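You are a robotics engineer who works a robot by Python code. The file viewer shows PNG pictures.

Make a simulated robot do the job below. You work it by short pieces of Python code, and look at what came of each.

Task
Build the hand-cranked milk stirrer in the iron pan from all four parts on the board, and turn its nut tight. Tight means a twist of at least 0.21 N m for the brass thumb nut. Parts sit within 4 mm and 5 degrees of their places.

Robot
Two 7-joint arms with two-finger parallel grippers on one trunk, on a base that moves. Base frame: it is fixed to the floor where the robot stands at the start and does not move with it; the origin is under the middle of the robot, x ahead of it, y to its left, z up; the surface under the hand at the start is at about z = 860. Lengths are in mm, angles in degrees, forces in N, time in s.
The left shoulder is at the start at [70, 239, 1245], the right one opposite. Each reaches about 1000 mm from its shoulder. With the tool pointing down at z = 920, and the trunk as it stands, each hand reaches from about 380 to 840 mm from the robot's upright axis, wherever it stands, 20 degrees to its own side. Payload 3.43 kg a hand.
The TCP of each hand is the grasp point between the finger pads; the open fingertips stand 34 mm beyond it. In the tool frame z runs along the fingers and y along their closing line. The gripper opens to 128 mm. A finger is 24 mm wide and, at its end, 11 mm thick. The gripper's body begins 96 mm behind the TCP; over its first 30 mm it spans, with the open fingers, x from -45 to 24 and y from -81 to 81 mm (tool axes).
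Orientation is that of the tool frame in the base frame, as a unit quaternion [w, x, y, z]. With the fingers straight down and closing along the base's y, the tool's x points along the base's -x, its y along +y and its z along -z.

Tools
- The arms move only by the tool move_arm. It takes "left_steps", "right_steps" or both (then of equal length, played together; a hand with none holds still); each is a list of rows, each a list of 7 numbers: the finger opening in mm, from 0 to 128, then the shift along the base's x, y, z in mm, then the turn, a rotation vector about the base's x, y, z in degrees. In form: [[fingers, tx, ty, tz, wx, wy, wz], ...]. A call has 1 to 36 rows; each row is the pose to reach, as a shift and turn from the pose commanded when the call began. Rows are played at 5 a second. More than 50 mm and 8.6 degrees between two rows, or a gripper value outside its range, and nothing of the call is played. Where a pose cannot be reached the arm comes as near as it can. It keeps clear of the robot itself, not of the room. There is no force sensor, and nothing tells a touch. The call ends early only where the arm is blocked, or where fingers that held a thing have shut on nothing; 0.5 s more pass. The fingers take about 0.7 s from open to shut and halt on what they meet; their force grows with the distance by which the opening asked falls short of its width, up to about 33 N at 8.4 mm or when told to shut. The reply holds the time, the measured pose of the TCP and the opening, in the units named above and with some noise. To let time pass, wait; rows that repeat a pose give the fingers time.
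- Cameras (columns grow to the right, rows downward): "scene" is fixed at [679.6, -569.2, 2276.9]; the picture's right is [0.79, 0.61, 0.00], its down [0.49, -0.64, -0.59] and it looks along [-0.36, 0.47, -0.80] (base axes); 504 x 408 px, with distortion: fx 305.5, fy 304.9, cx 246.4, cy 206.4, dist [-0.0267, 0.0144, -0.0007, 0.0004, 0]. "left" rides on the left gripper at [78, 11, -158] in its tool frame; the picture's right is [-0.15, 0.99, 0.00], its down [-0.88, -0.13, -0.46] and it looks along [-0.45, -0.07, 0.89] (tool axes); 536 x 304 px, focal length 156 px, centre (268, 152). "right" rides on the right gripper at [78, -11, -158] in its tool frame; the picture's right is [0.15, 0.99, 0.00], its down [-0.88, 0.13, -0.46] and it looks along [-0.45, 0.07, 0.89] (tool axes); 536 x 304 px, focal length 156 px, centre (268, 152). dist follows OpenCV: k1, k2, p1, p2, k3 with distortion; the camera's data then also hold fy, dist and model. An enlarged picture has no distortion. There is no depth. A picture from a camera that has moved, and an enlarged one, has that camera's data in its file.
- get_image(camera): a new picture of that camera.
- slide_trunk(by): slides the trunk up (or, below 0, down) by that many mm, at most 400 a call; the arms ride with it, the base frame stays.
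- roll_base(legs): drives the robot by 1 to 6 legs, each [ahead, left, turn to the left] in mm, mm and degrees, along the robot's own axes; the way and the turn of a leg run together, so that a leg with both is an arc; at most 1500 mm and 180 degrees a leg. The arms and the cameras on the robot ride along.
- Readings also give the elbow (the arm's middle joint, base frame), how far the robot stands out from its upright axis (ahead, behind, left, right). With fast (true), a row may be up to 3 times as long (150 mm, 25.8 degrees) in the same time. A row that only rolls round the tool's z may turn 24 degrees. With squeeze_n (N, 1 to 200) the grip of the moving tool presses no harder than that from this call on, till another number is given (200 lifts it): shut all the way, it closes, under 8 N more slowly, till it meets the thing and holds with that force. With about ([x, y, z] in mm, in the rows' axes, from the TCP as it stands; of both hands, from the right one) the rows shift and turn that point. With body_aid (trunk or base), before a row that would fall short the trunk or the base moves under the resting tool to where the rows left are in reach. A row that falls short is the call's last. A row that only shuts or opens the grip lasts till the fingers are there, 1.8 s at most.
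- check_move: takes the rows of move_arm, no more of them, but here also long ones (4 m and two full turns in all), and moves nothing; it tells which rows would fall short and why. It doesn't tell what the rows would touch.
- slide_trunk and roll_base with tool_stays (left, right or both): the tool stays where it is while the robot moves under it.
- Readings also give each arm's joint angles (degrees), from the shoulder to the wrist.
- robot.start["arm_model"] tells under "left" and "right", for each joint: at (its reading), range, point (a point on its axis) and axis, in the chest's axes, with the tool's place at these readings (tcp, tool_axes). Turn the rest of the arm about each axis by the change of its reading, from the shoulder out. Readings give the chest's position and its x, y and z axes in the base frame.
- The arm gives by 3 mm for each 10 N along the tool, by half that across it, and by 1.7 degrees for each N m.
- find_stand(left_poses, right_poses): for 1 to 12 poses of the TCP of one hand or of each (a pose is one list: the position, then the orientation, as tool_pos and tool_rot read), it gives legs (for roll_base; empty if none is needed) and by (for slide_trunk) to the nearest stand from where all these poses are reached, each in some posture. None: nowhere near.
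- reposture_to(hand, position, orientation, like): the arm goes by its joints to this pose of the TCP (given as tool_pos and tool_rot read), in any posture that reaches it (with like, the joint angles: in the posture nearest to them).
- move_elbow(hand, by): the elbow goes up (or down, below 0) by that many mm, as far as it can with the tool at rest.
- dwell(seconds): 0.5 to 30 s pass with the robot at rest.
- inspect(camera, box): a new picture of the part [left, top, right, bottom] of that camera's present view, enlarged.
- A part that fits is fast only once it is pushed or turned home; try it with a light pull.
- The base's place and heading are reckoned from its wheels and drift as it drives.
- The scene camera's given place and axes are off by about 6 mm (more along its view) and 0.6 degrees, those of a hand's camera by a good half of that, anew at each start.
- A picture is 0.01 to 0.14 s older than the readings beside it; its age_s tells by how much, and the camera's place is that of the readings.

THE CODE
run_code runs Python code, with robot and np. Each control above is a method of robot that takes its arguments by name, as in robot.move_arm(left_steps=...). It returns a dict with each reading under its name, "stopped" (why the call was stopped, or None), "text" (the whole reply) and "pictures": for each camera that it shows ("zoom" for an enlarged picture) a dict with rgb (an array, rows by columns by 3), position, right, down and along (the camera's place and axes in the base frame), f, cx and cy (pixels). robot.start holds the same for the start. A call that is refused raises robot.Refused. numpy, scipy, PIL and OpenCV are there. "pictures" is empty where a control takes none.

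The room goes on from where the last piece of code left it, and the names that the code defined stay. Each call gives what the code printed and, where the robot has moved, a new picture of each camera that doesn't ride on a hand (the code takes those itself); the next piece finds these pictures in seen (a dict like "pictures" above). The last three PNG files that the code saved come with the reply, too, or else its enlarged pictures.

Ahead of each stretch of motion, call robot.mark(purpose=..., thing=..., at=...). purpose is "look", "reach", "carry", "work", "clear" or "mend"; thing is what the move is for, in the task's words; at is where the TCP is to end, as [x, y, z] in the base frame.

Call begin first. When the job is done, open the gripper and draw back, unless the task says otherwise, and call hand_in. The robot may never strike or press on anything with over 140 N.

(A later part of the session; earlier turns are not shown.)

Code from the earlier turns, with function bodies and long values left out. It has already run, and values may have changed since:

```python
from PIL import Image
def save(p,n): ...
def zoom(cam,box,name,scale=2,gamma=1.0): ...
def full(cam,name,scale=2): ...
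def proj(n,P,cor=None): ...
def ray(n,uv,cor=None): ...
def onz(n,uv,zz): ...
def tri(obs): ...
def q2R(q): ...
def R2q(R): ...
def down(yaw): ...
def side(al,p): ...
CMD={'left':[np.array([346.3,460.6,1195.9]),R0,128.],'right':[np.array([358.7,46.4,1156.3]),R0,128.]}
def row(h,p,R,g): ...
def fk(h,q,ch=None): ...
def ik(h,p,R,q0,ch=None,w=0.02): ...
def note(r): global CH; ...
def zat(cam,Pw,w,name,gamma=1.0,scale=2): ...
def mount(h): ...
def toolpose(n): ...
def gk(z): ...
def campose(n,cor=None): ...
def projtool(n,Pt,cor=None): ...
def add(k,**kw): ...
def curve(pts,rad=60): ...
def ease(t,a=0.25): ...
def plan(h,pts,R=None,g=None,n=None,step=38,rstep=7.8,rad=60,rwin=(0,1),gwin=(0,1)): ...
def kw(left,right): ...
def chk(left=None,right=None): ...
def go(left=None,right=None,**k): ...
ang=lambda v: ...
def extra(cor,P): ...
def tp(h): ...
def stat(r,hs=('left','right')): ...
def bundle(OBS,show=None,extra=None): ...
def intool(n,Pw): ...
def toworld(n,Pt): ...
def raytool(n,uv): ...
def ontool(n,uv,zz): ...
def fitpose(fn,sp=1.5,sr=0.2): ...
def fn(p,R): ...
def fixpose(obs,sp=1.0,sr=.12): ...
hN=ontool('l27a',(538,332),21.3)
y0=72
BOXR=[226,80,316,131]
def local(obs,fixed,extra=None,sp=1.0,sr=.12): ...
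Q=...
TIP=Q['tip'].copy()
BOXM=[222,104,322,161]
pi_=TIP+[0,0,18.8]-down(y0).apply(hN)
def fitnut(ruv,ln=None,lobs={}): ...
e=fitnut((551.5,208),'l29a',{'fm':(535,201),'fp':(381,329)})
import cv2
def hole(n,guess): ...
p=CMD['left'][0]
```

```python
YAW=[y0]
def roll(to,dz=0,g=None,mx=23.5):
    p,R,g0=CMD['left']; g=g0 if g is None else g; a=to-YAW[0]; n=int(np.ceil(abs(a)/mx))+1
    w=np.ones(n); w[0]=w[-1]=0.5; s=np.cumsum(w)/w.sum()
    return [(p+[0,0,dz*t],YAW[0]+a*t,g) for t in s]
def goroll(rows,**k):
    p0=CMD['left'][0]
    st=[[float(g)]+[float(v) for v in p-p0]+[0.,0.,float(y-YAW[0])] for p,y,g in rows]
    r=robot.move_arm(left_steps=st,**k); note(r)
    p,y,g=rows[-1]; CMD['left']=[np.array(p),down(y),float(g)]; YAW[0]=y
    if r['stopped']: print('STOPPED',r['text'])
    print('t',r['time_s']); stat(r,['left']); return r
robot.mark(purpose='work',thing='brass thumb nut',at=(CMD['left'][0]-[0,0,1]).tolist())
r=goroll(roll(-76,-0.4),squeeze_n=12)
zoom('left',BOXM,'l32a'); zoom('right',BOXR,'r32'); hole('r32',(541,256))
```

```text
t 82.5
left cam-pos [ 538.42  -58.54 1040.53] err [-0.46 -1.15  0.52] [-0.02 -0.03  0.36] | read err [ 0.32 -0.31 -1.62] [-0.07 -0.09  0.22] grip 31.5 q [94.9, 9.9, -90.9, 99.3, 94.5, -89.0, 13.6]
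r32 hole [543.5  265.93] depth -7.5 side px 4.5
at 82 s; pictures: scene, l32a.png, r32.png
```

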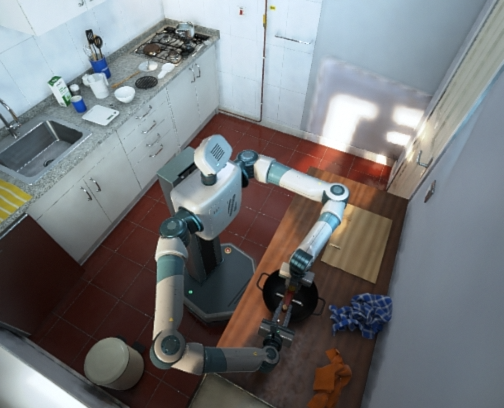

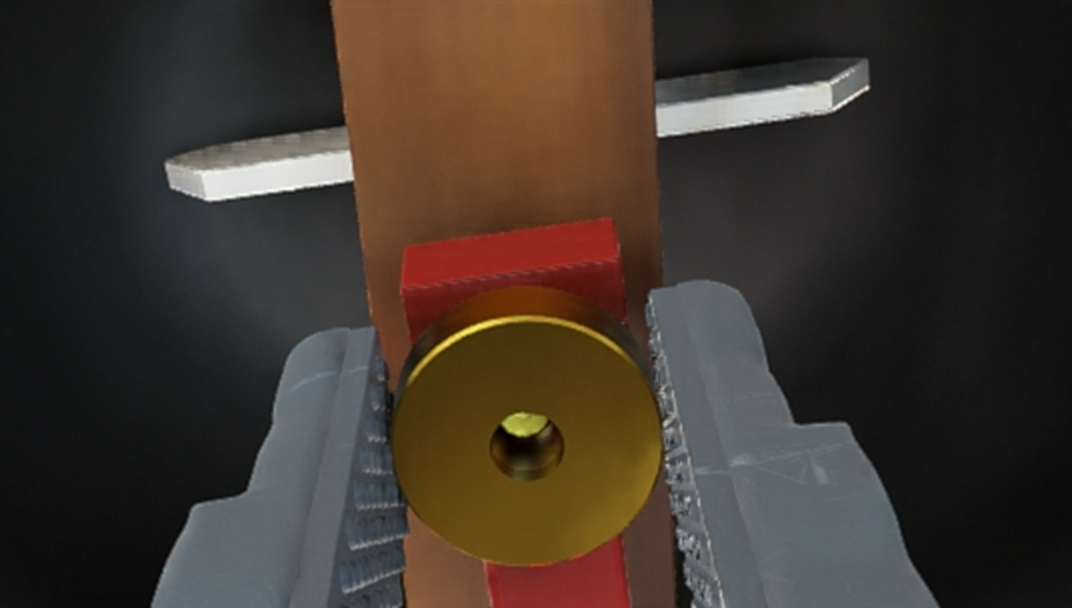

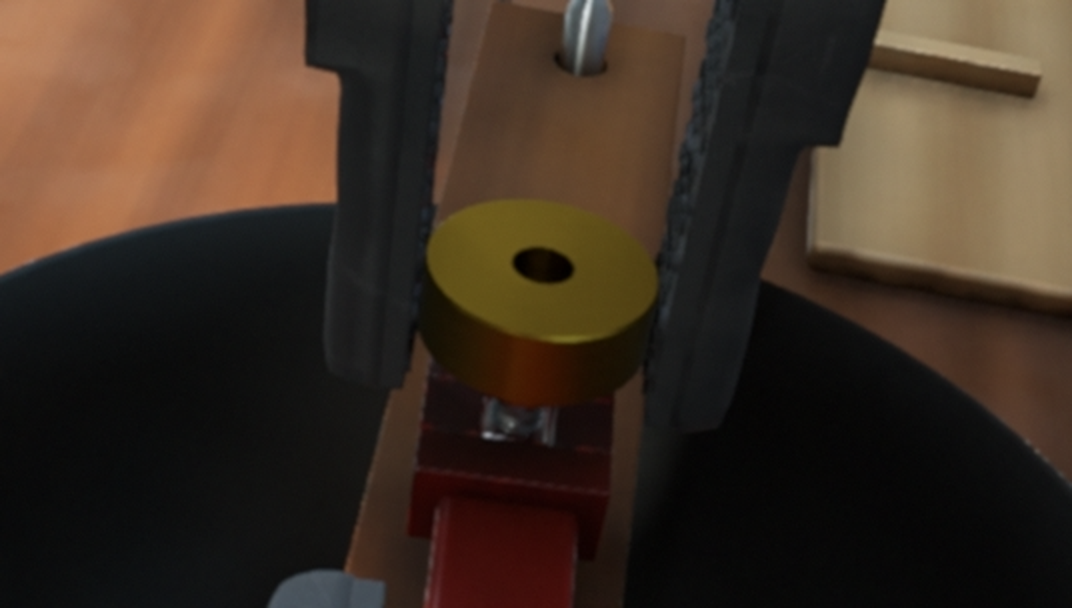

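```python
p=CMD['left'][0]
r=goroll([(p+[-0.3,0.2,-2],YAW[0],0)])
zoom('left',BOXM,'l33a'); zoom('right',BOXR,'r33'); hole('r33',(541,270))
```

```text
t 83.0
left cam-pos [ 538.3   -59.38 1038.96] err [-0.28 -2.2   0.94] [-0.04 -0.05  0.37] | read err [-1.58 -0.41  0.48] [-0.07 -0.09  0.29] grip 31.5 q [94.8, 9.9, -90.9, 99.4, 94.3, -89.0, 13.8]
r33 hole [537.56 270.85] depth -8.2 side px -0.7
at 83 s; pictures: scene, l33a.png, r33.png
```

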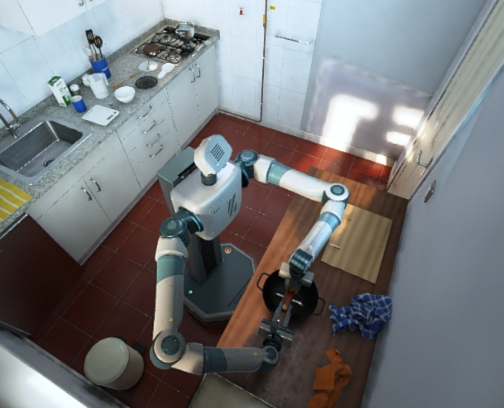

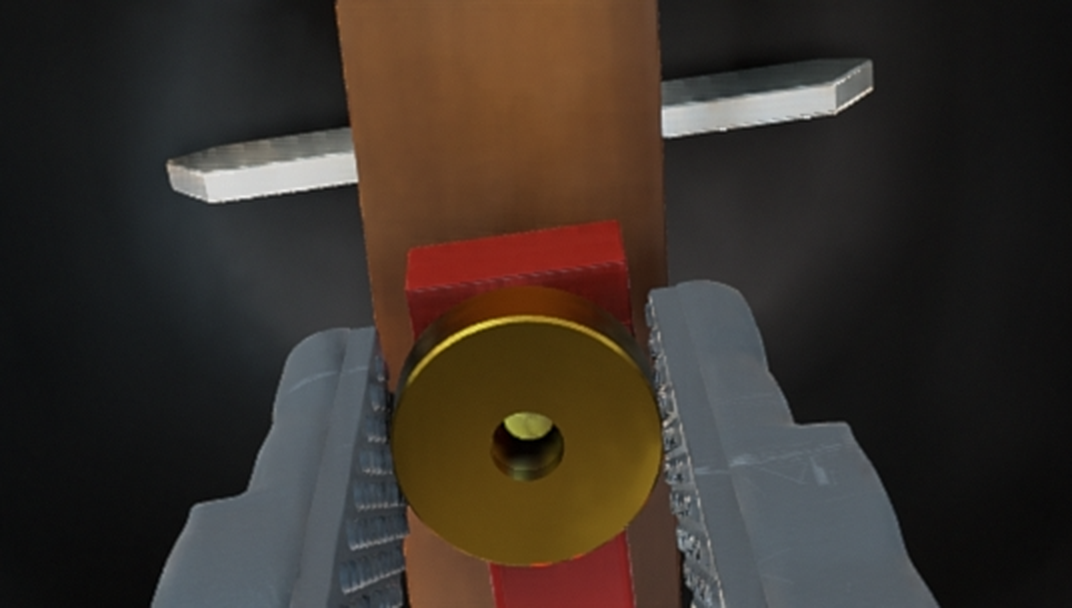

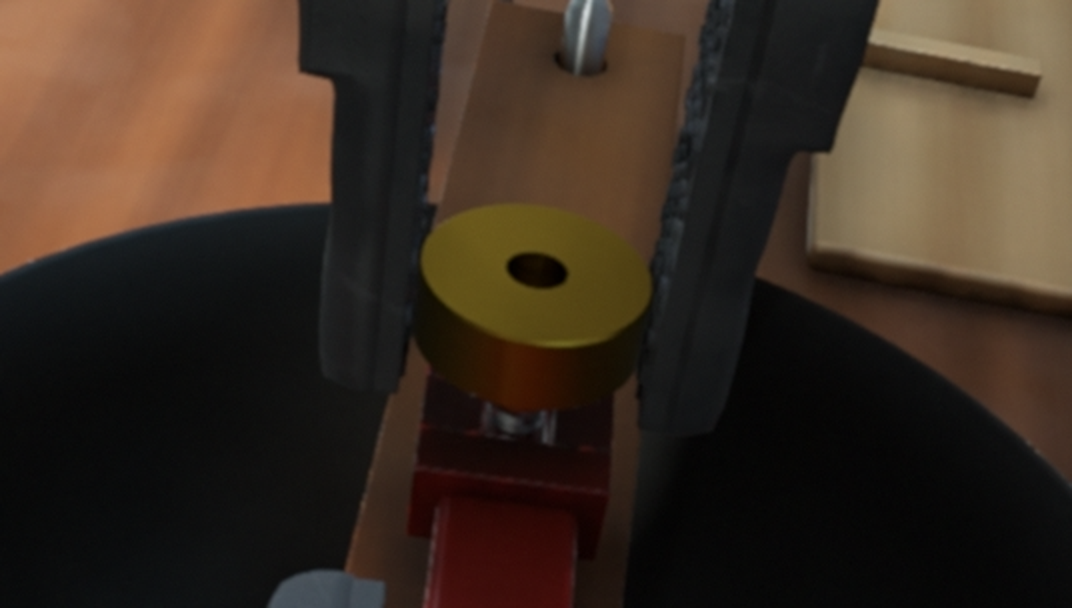

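```python
r=goroll(roll(-250,-1.0))
zoom('left',BOXM,'l34a'); zoom('right',BOXR,'r34'); hole('r34',(538,278))
```

```text
t 85.5
left cam-pos [ 538.7   -58.14 1037.44] err [ 0.12 -0.96  0.42] [ 0.21 -0.15  0.22] | read err [ 0.22 -1.31 -0.42] [ 0.12 -0.23  0.2 ] grip 31.5 q [92.5, 9.7, -88.2, 99.2, 92.4, -91.8, -160.2]
r34 hole [542.51 287.31] depth -10.8 side px 6.9
at 85 s; pictures: scene, l34a.png, r34.png
```

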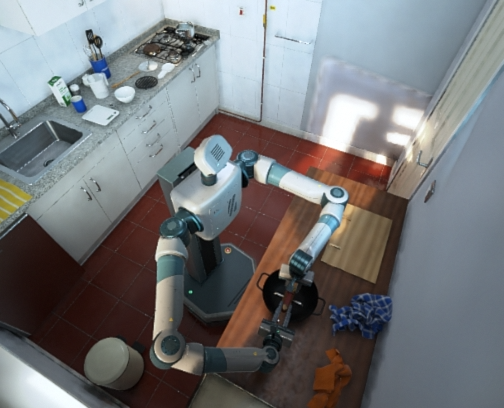

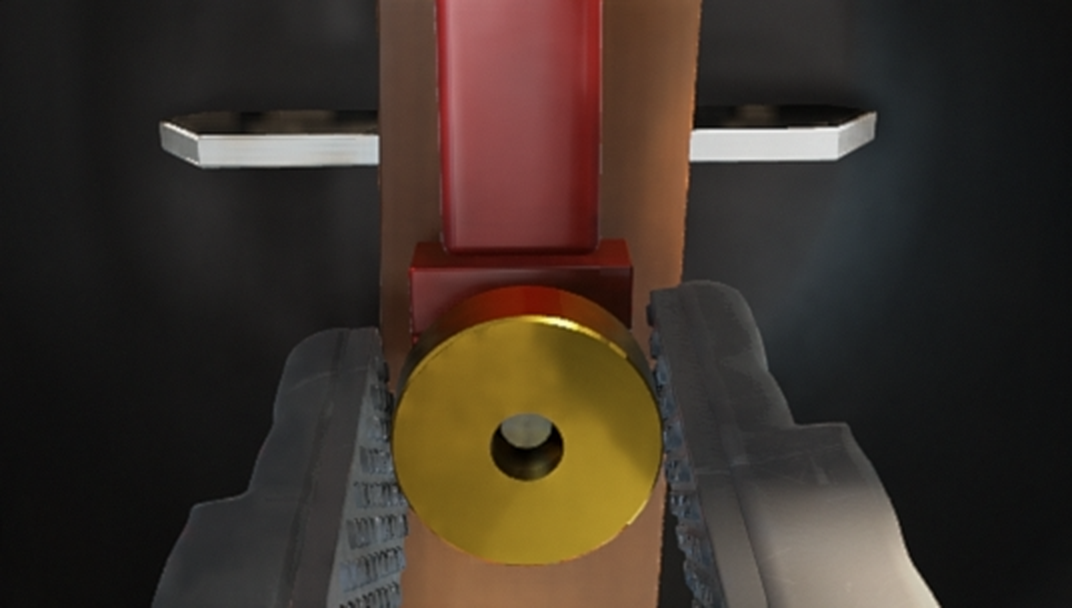

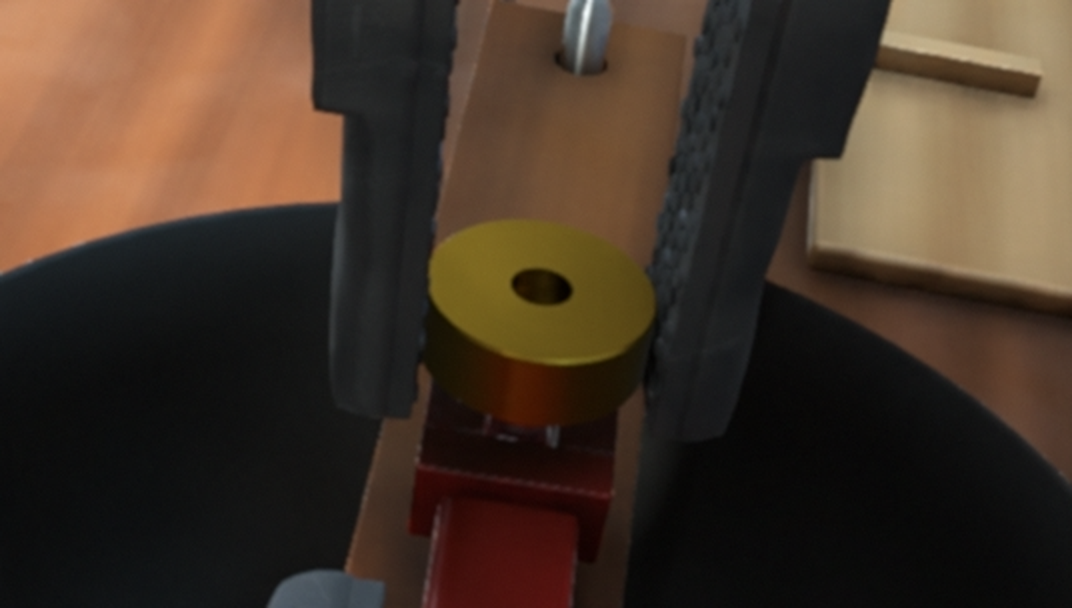

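```python
p=CMD['left'][0]
rows=[(p,YAW[0],44)]+roll(72,0,g=44)
r=goroll(rows)
zoom('left',BOXM,'l35a'); zoom('right',BOXR,'r35'); hole('r35',(538,290))
```

```text
t 89.6
left cam-pos [ 538.66  -58.12 1037.11] err [ 0.08 -0.93  0.09] [ 0.15  0.13 -0.  ] | read err [ 0.62 -1.21 -0.12] [ 0.25  0.04 -0.07] grip 43.9 q [98.9, 9.4, -96.2, 98.9, 97.8, -84.2, 160.5]
r35 hole [541.79 287.09] depth -10.8 side px 6.1
at 90 s; pictures: scene, l35a.png, r35.png
```

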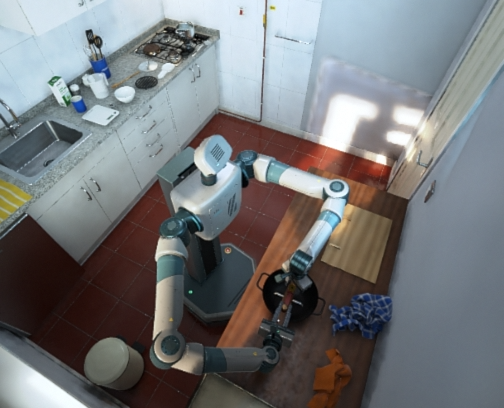

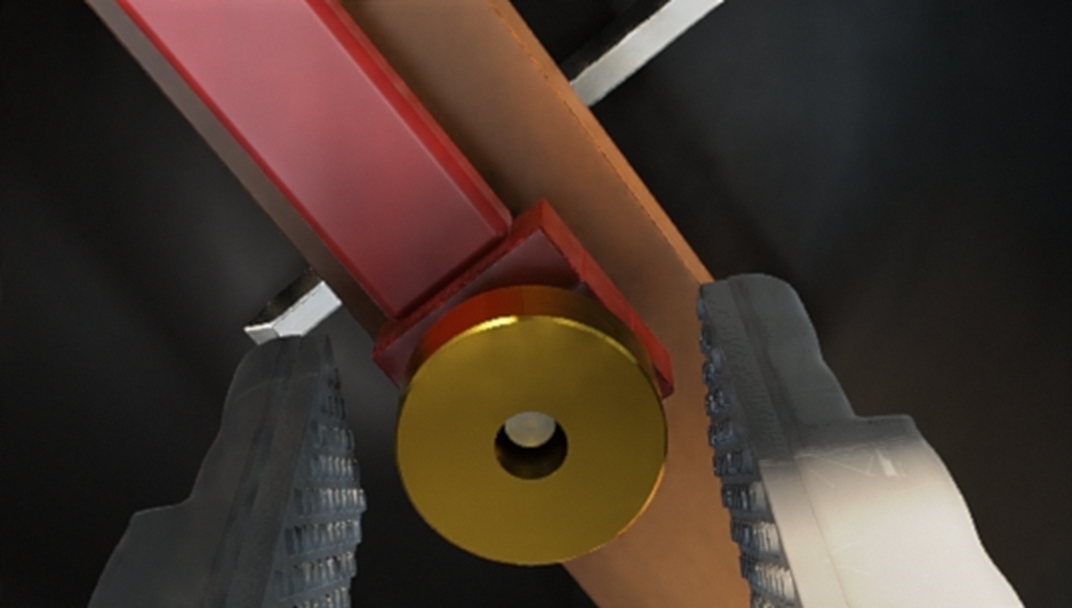

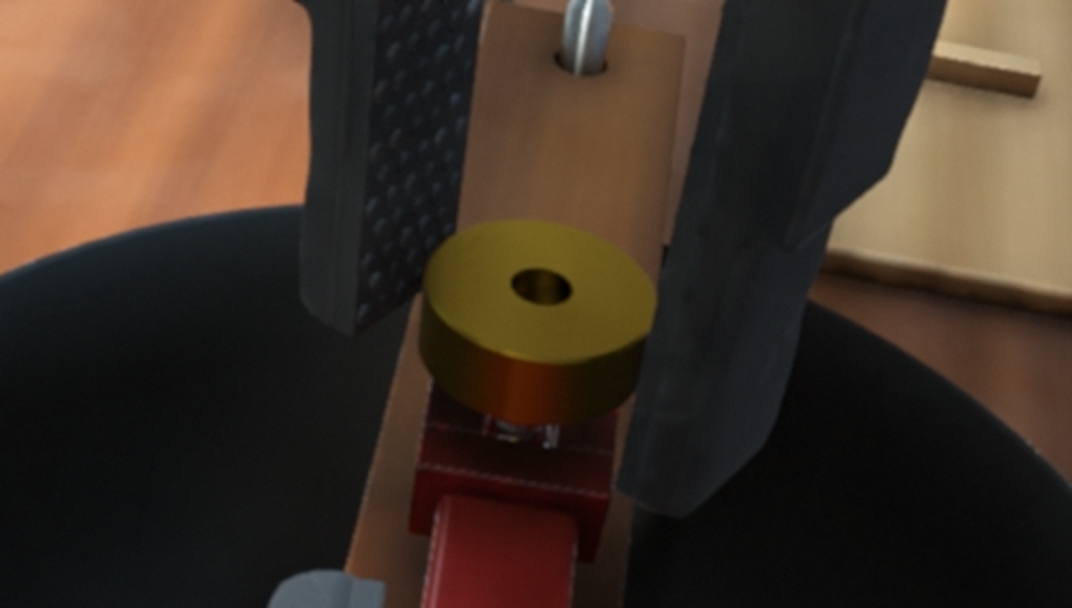

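```python
BOXG=[215,95,325,157]
zoom('right',BOXG,'g35')
p=CMD['left'][0]+[-0.2,0,0]
CMD0=CMD['left'][0].copy()
rows=[(p,72,0)]+[(q+[-0.2,0,0],y,g) for q,y,g in roll(-76,-0.8,g=0)]
r=goroll(rows,squeeze_n=12)
zoom('left',BOXM,'l36a'); zoom('right',BOXR,'r36'); hole('r36',(540,292)); zoom('right',BOXG,'g36')
```

```text
t 92.9
left cam-pos [ 538.7   -59.06 1038.71] err [ 0.31 -1.87  2.5 ] [-0.12 -0.33  0.04] | read err [-1.38 -0.41  1.18] [-0.07 -0.09 -0.03] grip 31.5 q [94.7, 9.9, -90.9, 99.6, 94.1, -89.0, 13.5]
r36 hole [538.07 288.75] depth -11.1 side px 2.7
at 93 s; pictures: scene, l36a.png, r36.png, g36.png
```

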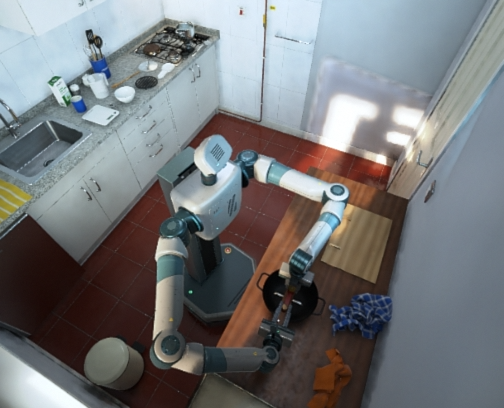

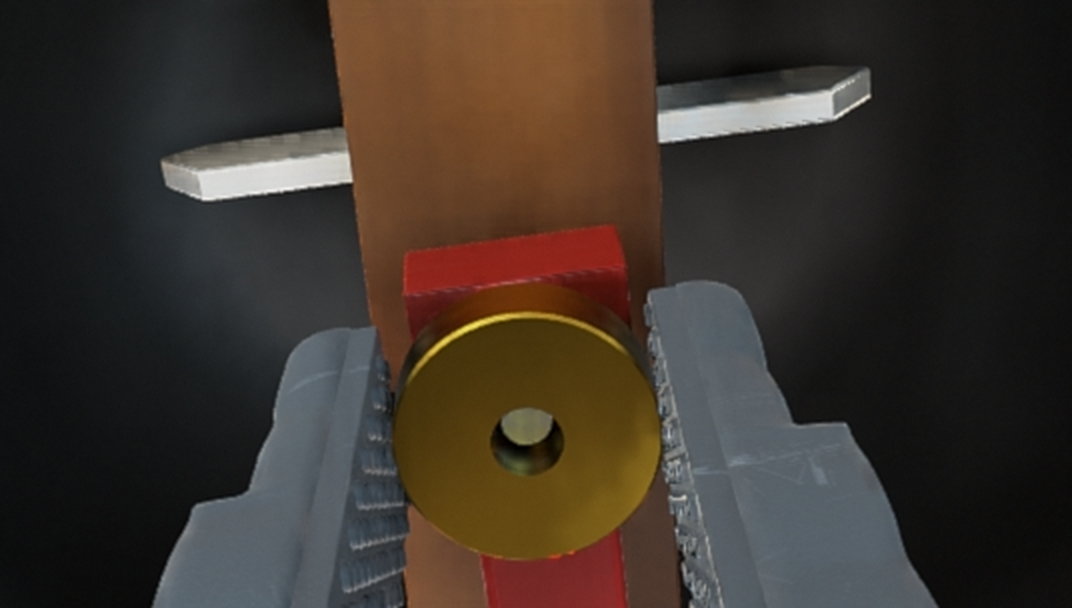

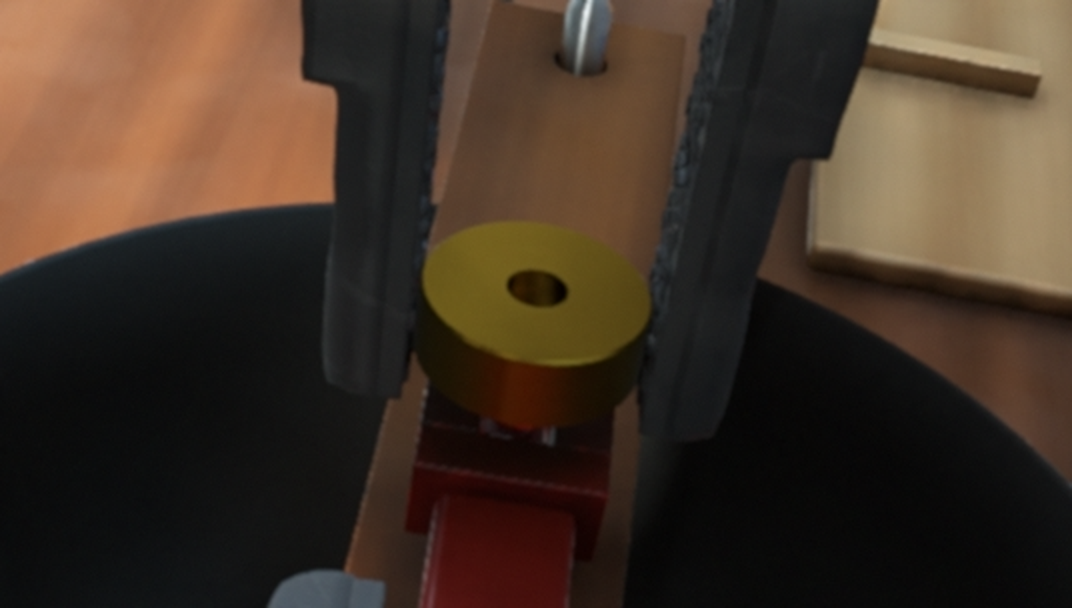

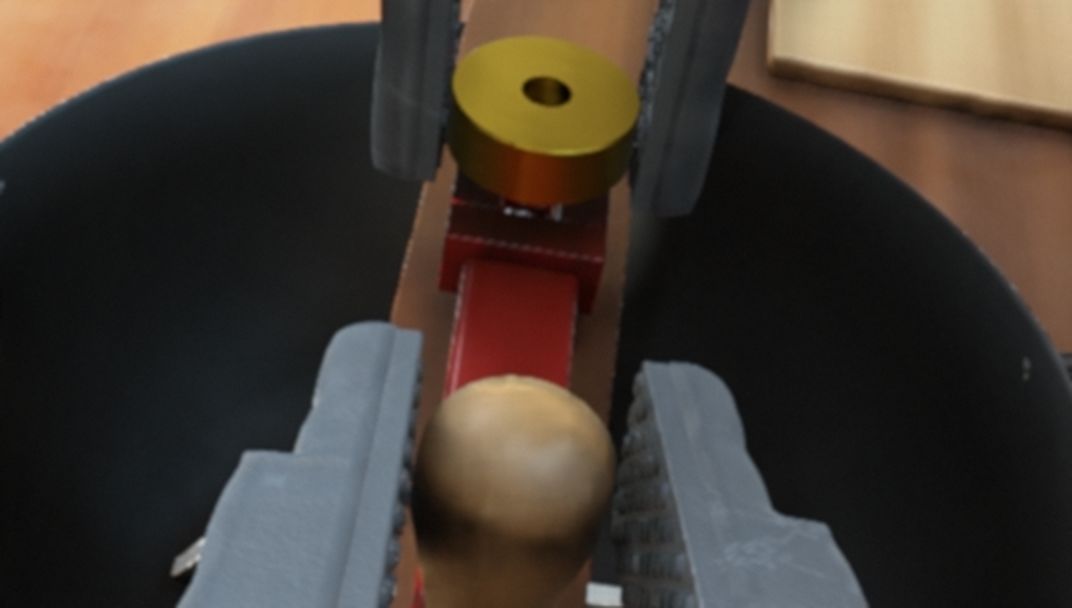

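```python
def gauge(n,ref='r28'):
    a,b=[cv2.cvtColor(np.asarray(Image.open(m+'.png')),cv2.COLOR_RGB2GRAY).astype(np.float32) for m in(ref,n)]
    out=[]
    for (x0,y0_,x1,y1) in((960,40,1060,125),(545,10,620,90)):
        t=a[y0_:y1,x0:x1]; s=b[y0_-8:y1+8,x0-10:x1+10]
        m=cv2.matchTemplate(cv2.resize(s,None,fx=4,fy=4,interpolation=cv2.INTER_CUBIC),cv2.resize(t,None,fx=4,fy=4,interpolation=cv2.INTER_CUBIC),cv2.TM_CCOEFF_NORMED)
        _,mx,_,loc=cv2.minMaxLoc(m); out.append((loc[0]/4-10,loc[1]/4-8,round(mx,2)))
    print('gauge far/pin',out)
for n in('r33','r34','r35','r36'): gauge(n)
r=goroll(roll(-250,-0.3))
zoom('right',BOXR,'r37'); uv=hole('r37',(540,292)); gauge('r37')
p=CMD['left'][0]
r=goroll([(p,YAW[0],42)]+roll(72,0,g=42))
zoom('left',BOXM,'l38a'); zoom('right',BOXR,'r38'); uv=hole('r38',uv); gauge('r38')
r=goroll([(p,72,0)]+roll(-250,-1.1,g=0),squeeze_n=12)
zoom('left',BOXM,'l39a'); zoom('right',BOXR,'r39'); uv=hole('r39',uv+[0,6]); gauge('r39'); zoom('right',BOXG,'g39')
```

```text
gauge far/pin [(0.0, 0.0, 1.0), (0.0, -0.5, 0.99)]
gauge far/pin [(0.5, -0.25, 1.0), (0.5, -0.75, 0.99)]
gauge far/pin [(0.0, 0.0, 1.0), (0.25, -0.25, 0.99)]
gauge far/pin [(0.0, 0.0, 1.0), (0.25, -0.5, 0.99)]
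t 95.3
left cam-pos [ 537.82  -57.62 1037.75] err [-0.56 -0.44  1.84] [ 0.11 -0.01 -0.08] | read err [-0.88  0.79  1.28] [ 0.09 -0.07 -0.3 ] grip 31.5 q [92.0, 9.8, -87.9, 99.2, 92.1, -92.1, -160.7]
r37 hole [538.25 291.72] depth -11.6 side px 3.4
gauge far/pin [(-0.25, 0.0, 1.0), (0.25, -0.25, 0.99)]
t 99.6
left cam-pos [ 536.25  -56.25 1037.73] err [-2.13  0.94  1.82] [ 0.08 -0.06  0.11] | read err [-1.18 -0.21  0.38] [ 0.04 -0.25  0.02] grip 42.5 q [98.5, 9.7, -95.9, 99.6, 97.2, -84.3, 161.1]
r38 hole [537.43 292.59] depth -11.7 side px 2.7
gauge far/pin [(0.0, 0.25, 1.0), (0.25, 0.0, 0.99)]
t 104.5
left cam-pos [ 537.12  -58.98 1034.43] err [-1.26 -1.8  -0.38] [ 0.42 -0.12 -0.08] | read err [ 0.12 -0.31  0.48] [ 0.35 -0.1  -0.21] grip 31.1 q [91.6, 9.5, -87.7, 99.0, 91.6, -92.6, -160.6]
r39 hole [528.37 302.99] depth -13.4 side px -4.7
gauge far/pin [(1.0, 0.0, 1.0), (1.25, -0.25, 0.98)]
at 104 s; pictures: scene, l39a.png, r39.png, g39.png
```

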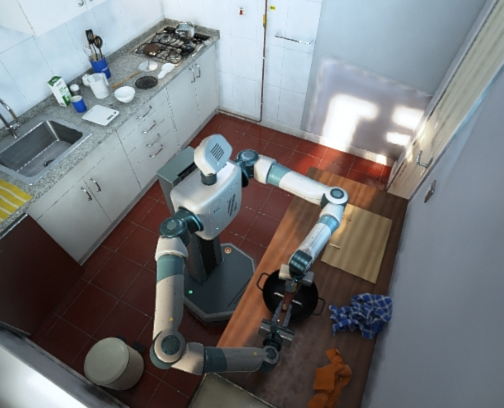

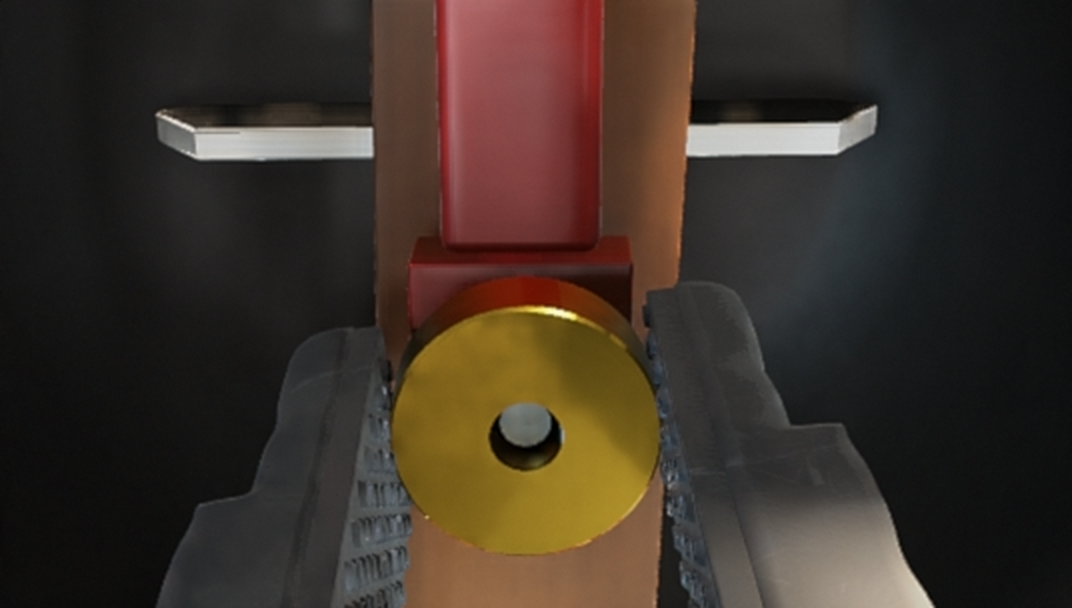

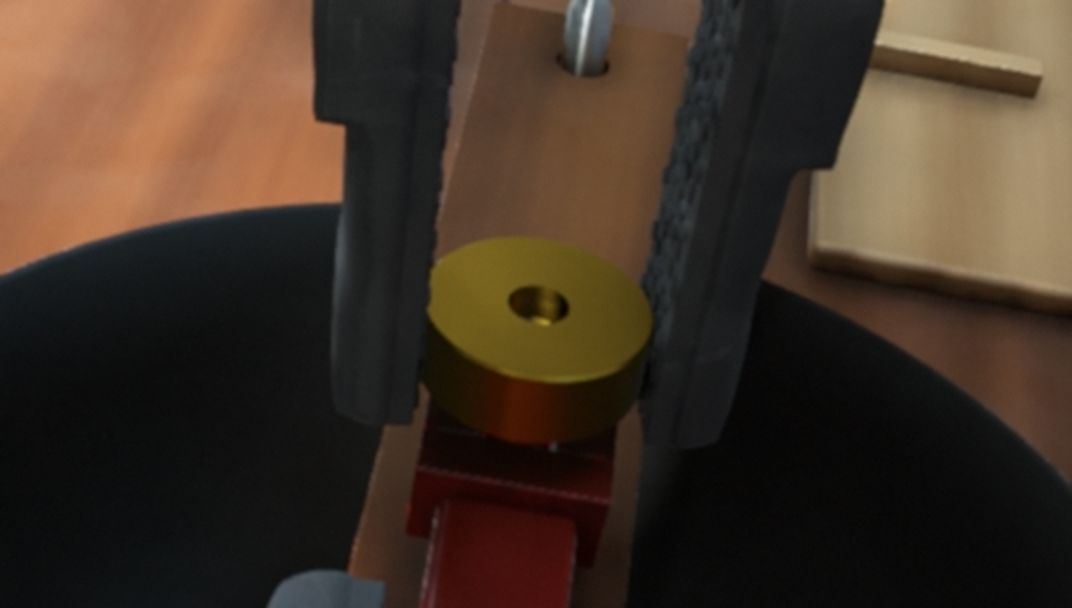

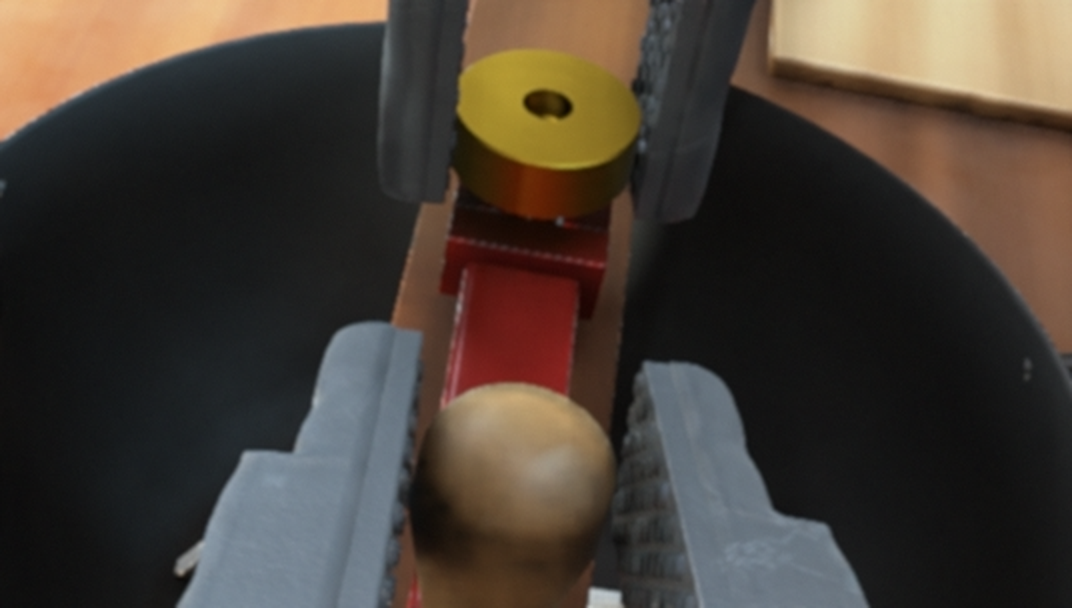

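```python
p=CMD['left'][0]
rows=[(p,YAW[0],42)]+roll(72,-0.6,g=42)
r=goroll(rows)
zoom('left',BOXM,'l40a'); zoom('right',BOXR,'r40'); gauge('r40')
p=CMD['left'][0]
r=goroll([(p,72,0)]+roll(-250,-1.1,g=0),squeeze_n=12)
zoom('left',BOXM,'l41a'); zoom('right',BOXR,'r41'); gauge('r41'); zoom('right',BOXG,'g41')
print(r['right_grip_width'],r['right_joint angles'])
```

```text
t 108.6
left cam-pos [ 539.46  -57.2  1034.23] err [ 1.07 -0.02  0.01] [ 0.02 -0.17  0.12] | read err [0.22 0.19 0.58] [-0.09 -0.07  0.02] grip 41.8 q [98.1, 9.6, -95.7, 99.4, 96.8, -84.4, 161.1]
gauge far/pin [(0.25, 0.25, 1.0), (0.5, 0.5, 0.98)]
t 113.3
left cam-pos [ 536.55  -57.01 1033.17] err [-1.83  0.17  0.05] [ 0.35 -0.02  0.06] | read err [ 0.12  0.19 -0.12] [ 0.35 -0.1  -0.05] grip 31.5 q [91.9, 9.7, -88.1, 99.1, 91.9, -92.1, -160.5]
gauge far/pin [(1.0, 1.0, 1.0), (1.25, 1.25, 0.99)]
26.8 [94.9, 51.8, -114.1, 94.3, -15.8, 57.9, -99.4]
at 113 s; pictures: scene, l41a.png, r41.png, g41.png
```

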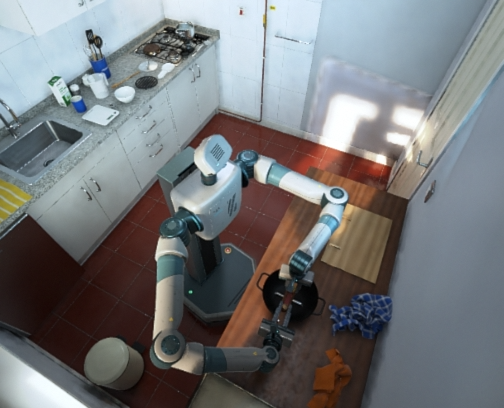

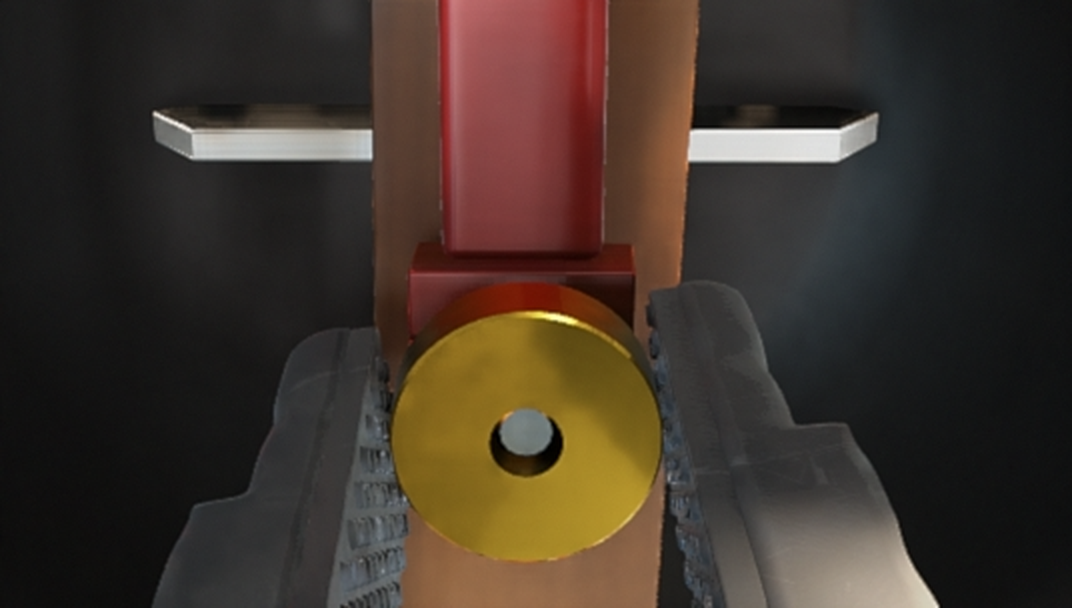

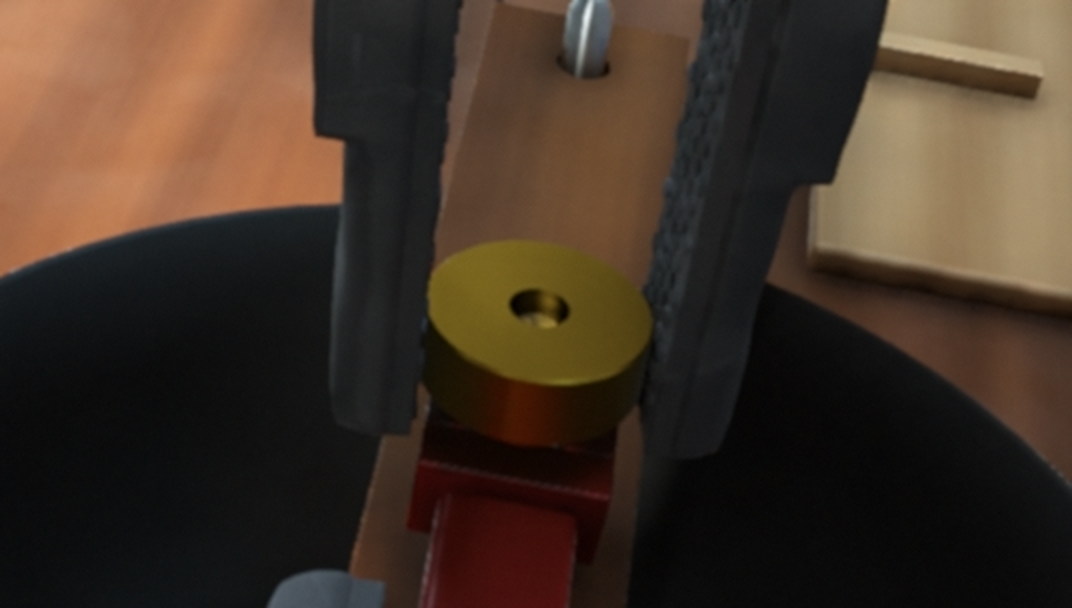

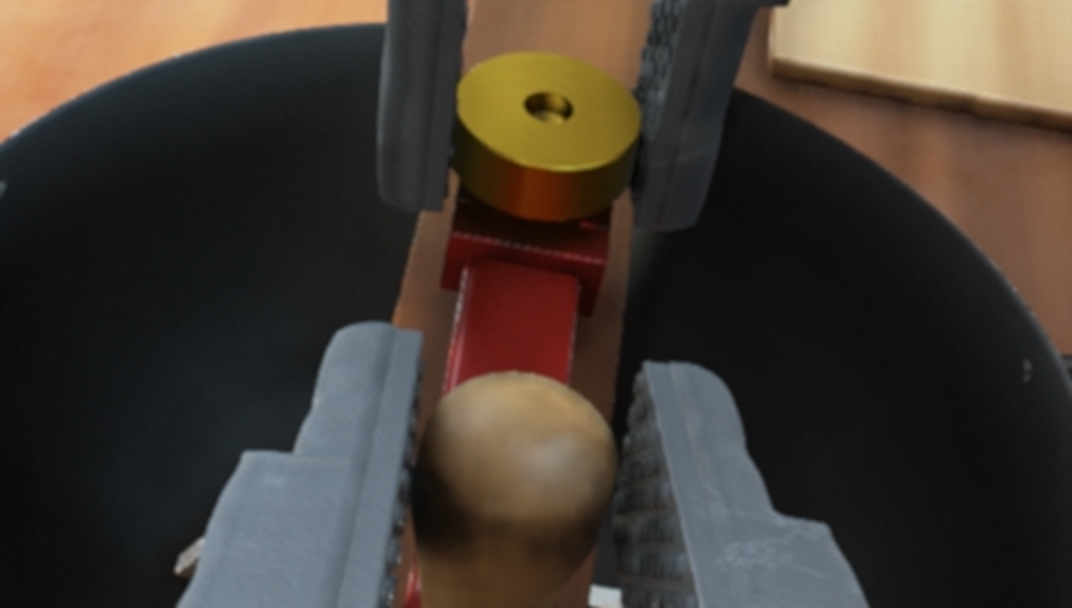

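```python
p=CMD['left'][0]
r=goroll([(p,YAW[0],42)]+roll(72,0,g=42))
zoom('left',BOXM,'l42a'); zoom('right',BOXR,'r42'); gauge('r42')
p=CMD['left'][0]
r=goroll([(p,72,0)]+roll(-76,-0.5,g=0),squeeze_n=12)
zoom('left',BOXM,'l43a'); zoom('right',BOXR,'r43'); gauge('r43'); zoom('right',BOXG,'g43')
print(r['right_grip_width'],r['right_joint angles'])
```

```text
t 117.4
left cam-pos [ 538.25  -56.93 1033.69] err [-0.13  0.26  0.58] [-0.04  0.08  0.2 ] | read err [-1.08  0.79 -0.22] [0.03 0.16 0.02] grip 41.6 q [97.7, 9.8, -95.4, 99.3, 96.8, -84.7, 160.9]
gauge far/pin [(0.0, 0.25, 1.0), (0.75, 0.5, 0.98)]
t 120.5
left cam-pos [ 537.98  -58.83 1034.1 ] err [-0.4  -1.65  1.49] [ 0.15 -0.01  0.01] | read err [0.02 0.19 0.48] [ 0.25 -0.05 -0.19] grip 31.5 q [94.0, 9.7, -90.9, 99.2, 93.6, -89.2, 13.3]
gauge far/pin [(0.5, 0.5, 1.0), (1.25, 0.75, 0.98)]
26.8 [94.8, 51.7, -114.1, 94.3, -15.8, 57.9, -99.5]
at 120 s; pictures: scene, l43a.png, r43.png, g43.png
```

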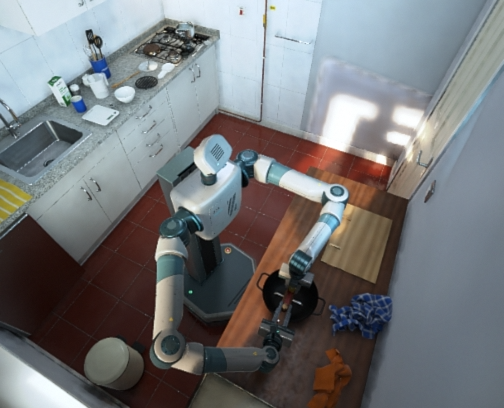

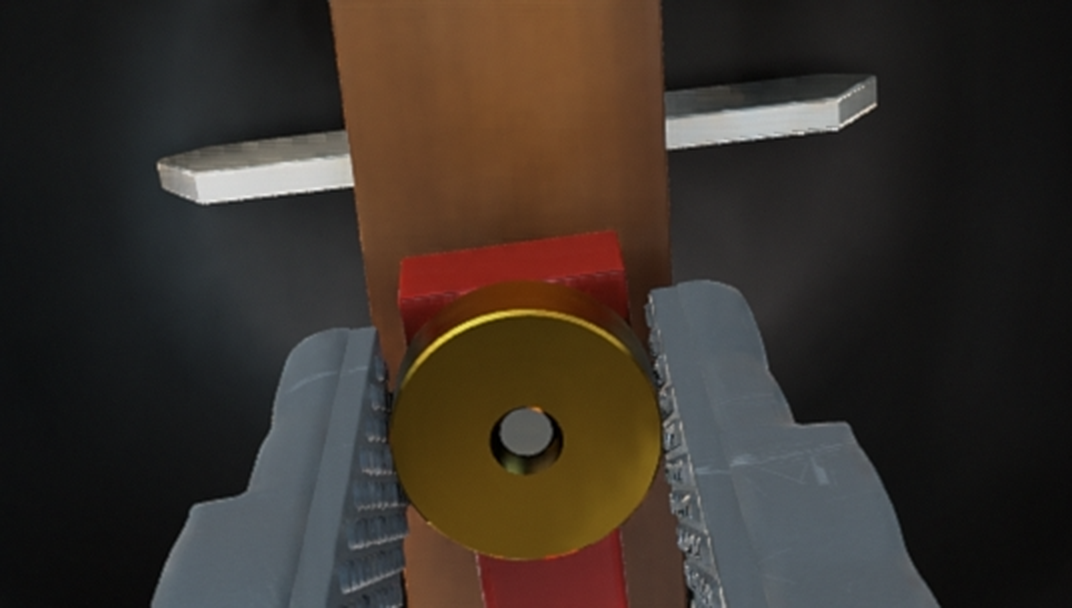

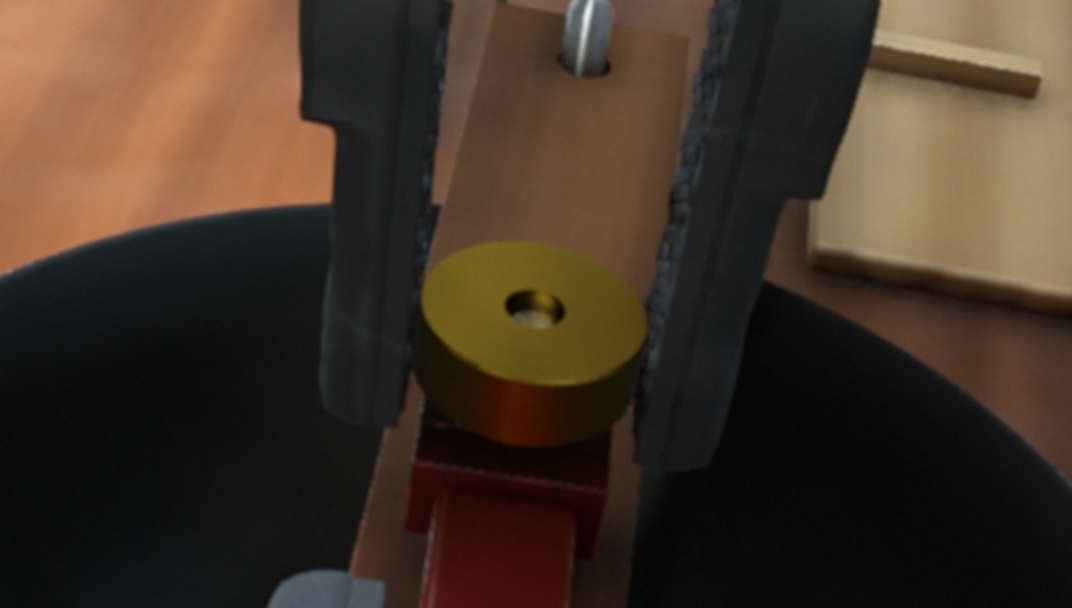

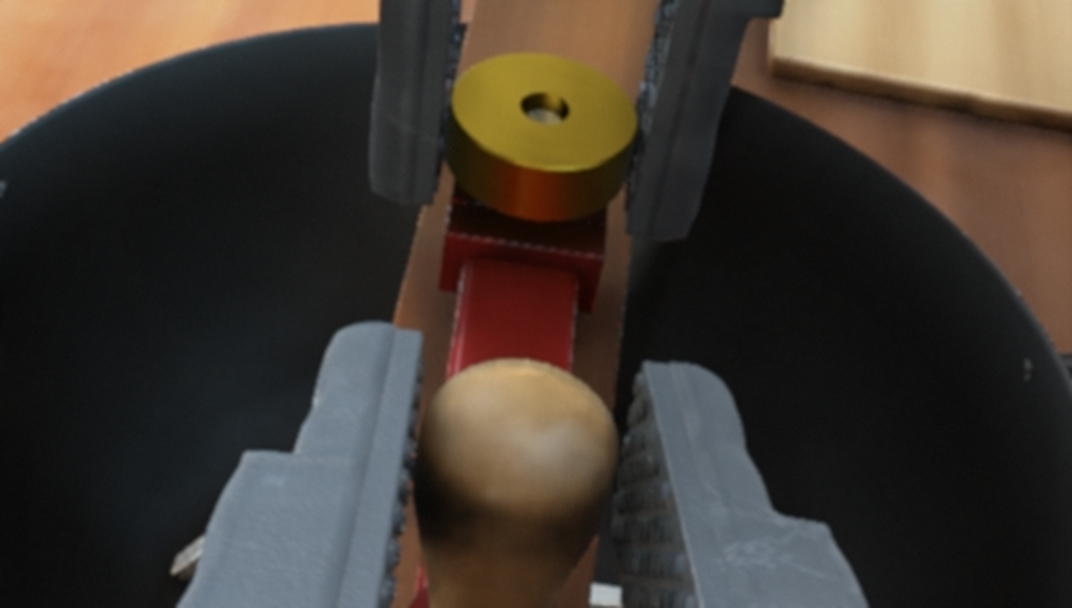

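```python
r=goroll(roll(-170,-0.2))
zoom('left',BOXM,'l44a'); zoom('right',BOXR,'r44'); gauge('r44'); zoom('right',BOXG,'g44')
print(r['right_grip_width'],r['right_joint angles'])
```

```text
t 122.1
left cam-pos [ 538.29  -57.48 1033.03] err [-0.09 -0.29  0.62] [ 0.06 -0.05 -0.44] | read err [-0.48  1.39  0.58] [ 0.    0.   -0.36] grip 31.5 q [92.6, 10.0, -89.3, 99.4, 92.5, -90.7, -81.0]
gauge far/pin [(0.5, 0.5, 1.0), (-3.5, 8.0, -0.36)]
26.8 [94.7, 51.7, -114.1, 94.2, -15.8, 57.9, -99.5]
at 122 s; pictures: scene, l44a.png, r44.png, g44.png
```

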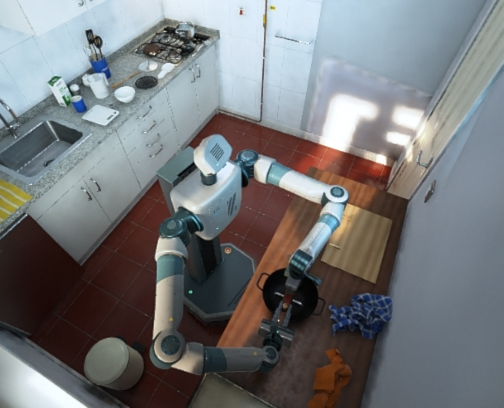

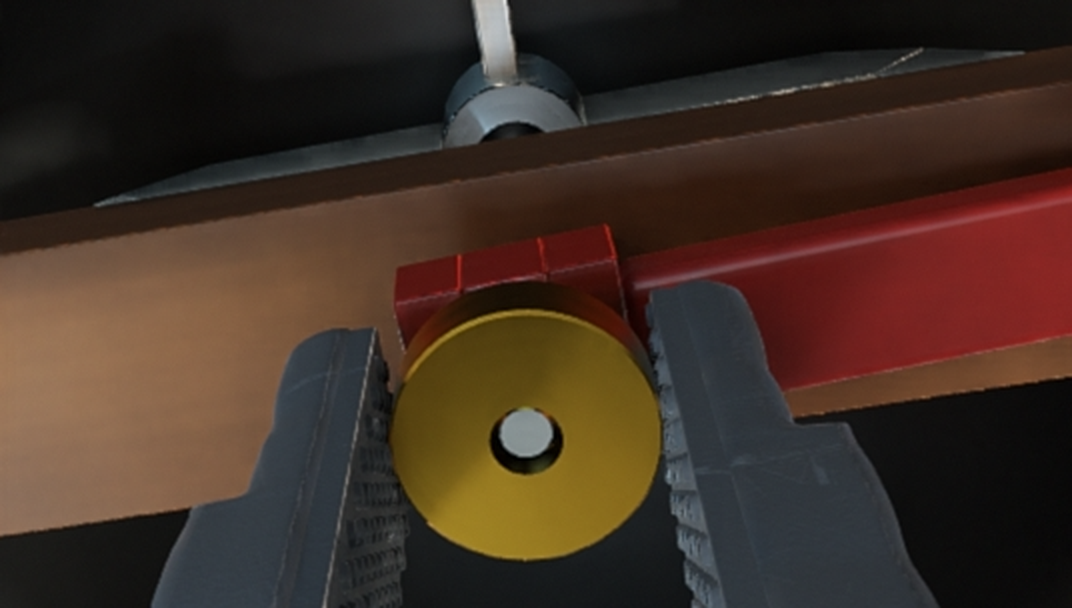

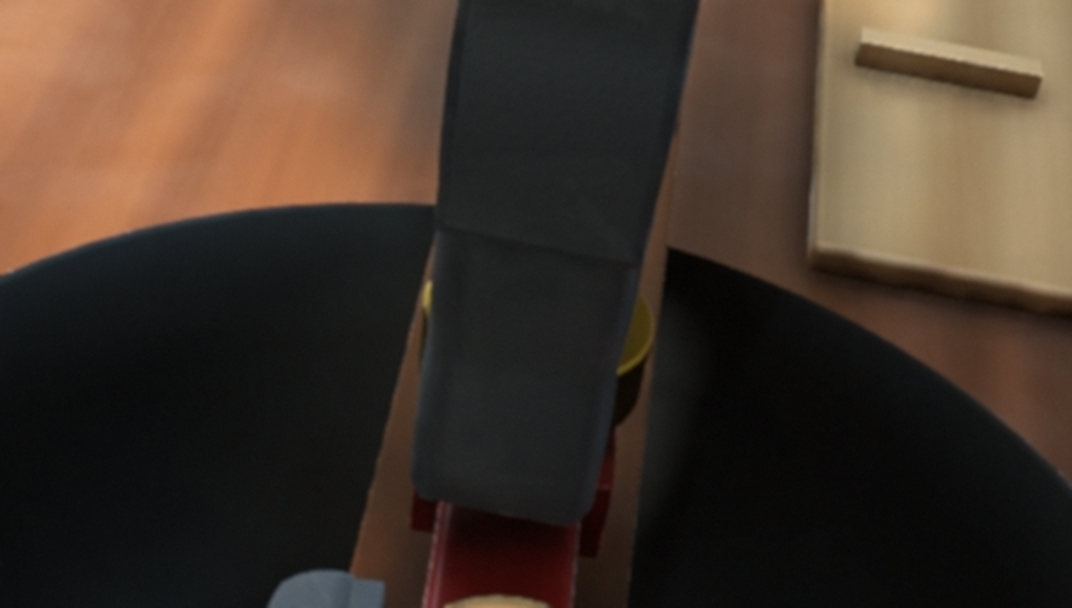

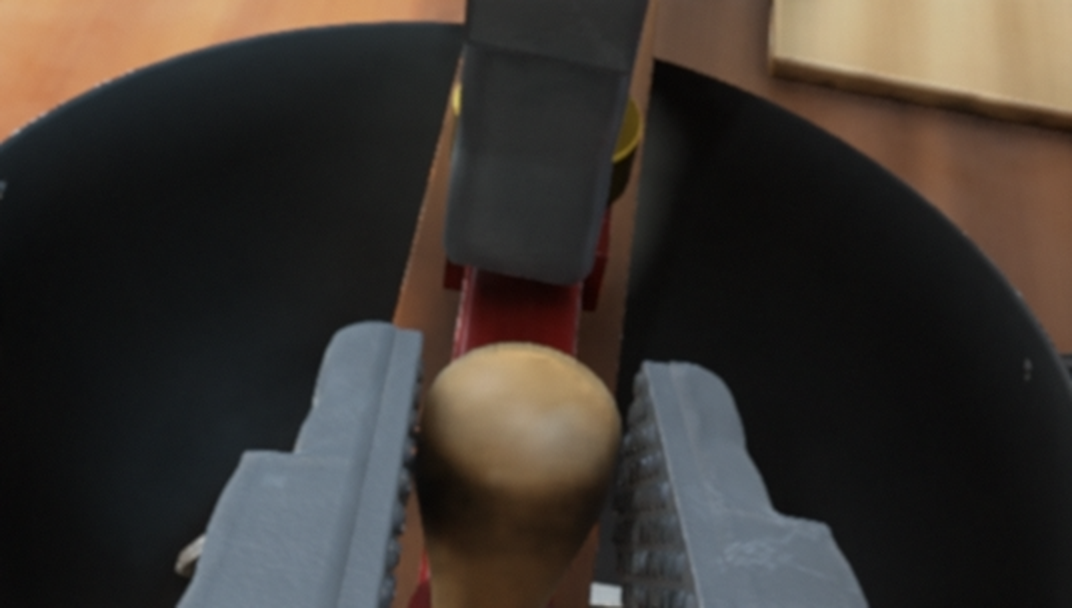

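```python
r=goroll(roll(-250,-0.1,mx=18))
zoom('left',BOXM,'l45a'); zoom('right',BOXR,'r45'); gauge('r45'); zoom('right',BOXG,'g45')
print(r['right_grip_width'],r['right_joint angles'])
```

```text
t 124.0
left cam-pos [ 537.73  -55.92 1033.82] err [-0.65  1.27  1.51] [ 0.09 -0.   -0.31] | read err [ 1.42  0.99 -0.42] [ 0.    0.   -0.21] grip 31.5 q [91.4, 9.9, -87.8, 99.3, 91.5, -92.1, -160.9]
gauge far/pin [(-0.25, 0.0, 1.0), (-0.5, 0.0, 0.98)]
26.7 [94.7, 51.7, -114.1, 94.3, -15.8, 57.9, -99.5]
at 124 s; pictures: scene, l45a.png, r45.png, g45.png
```

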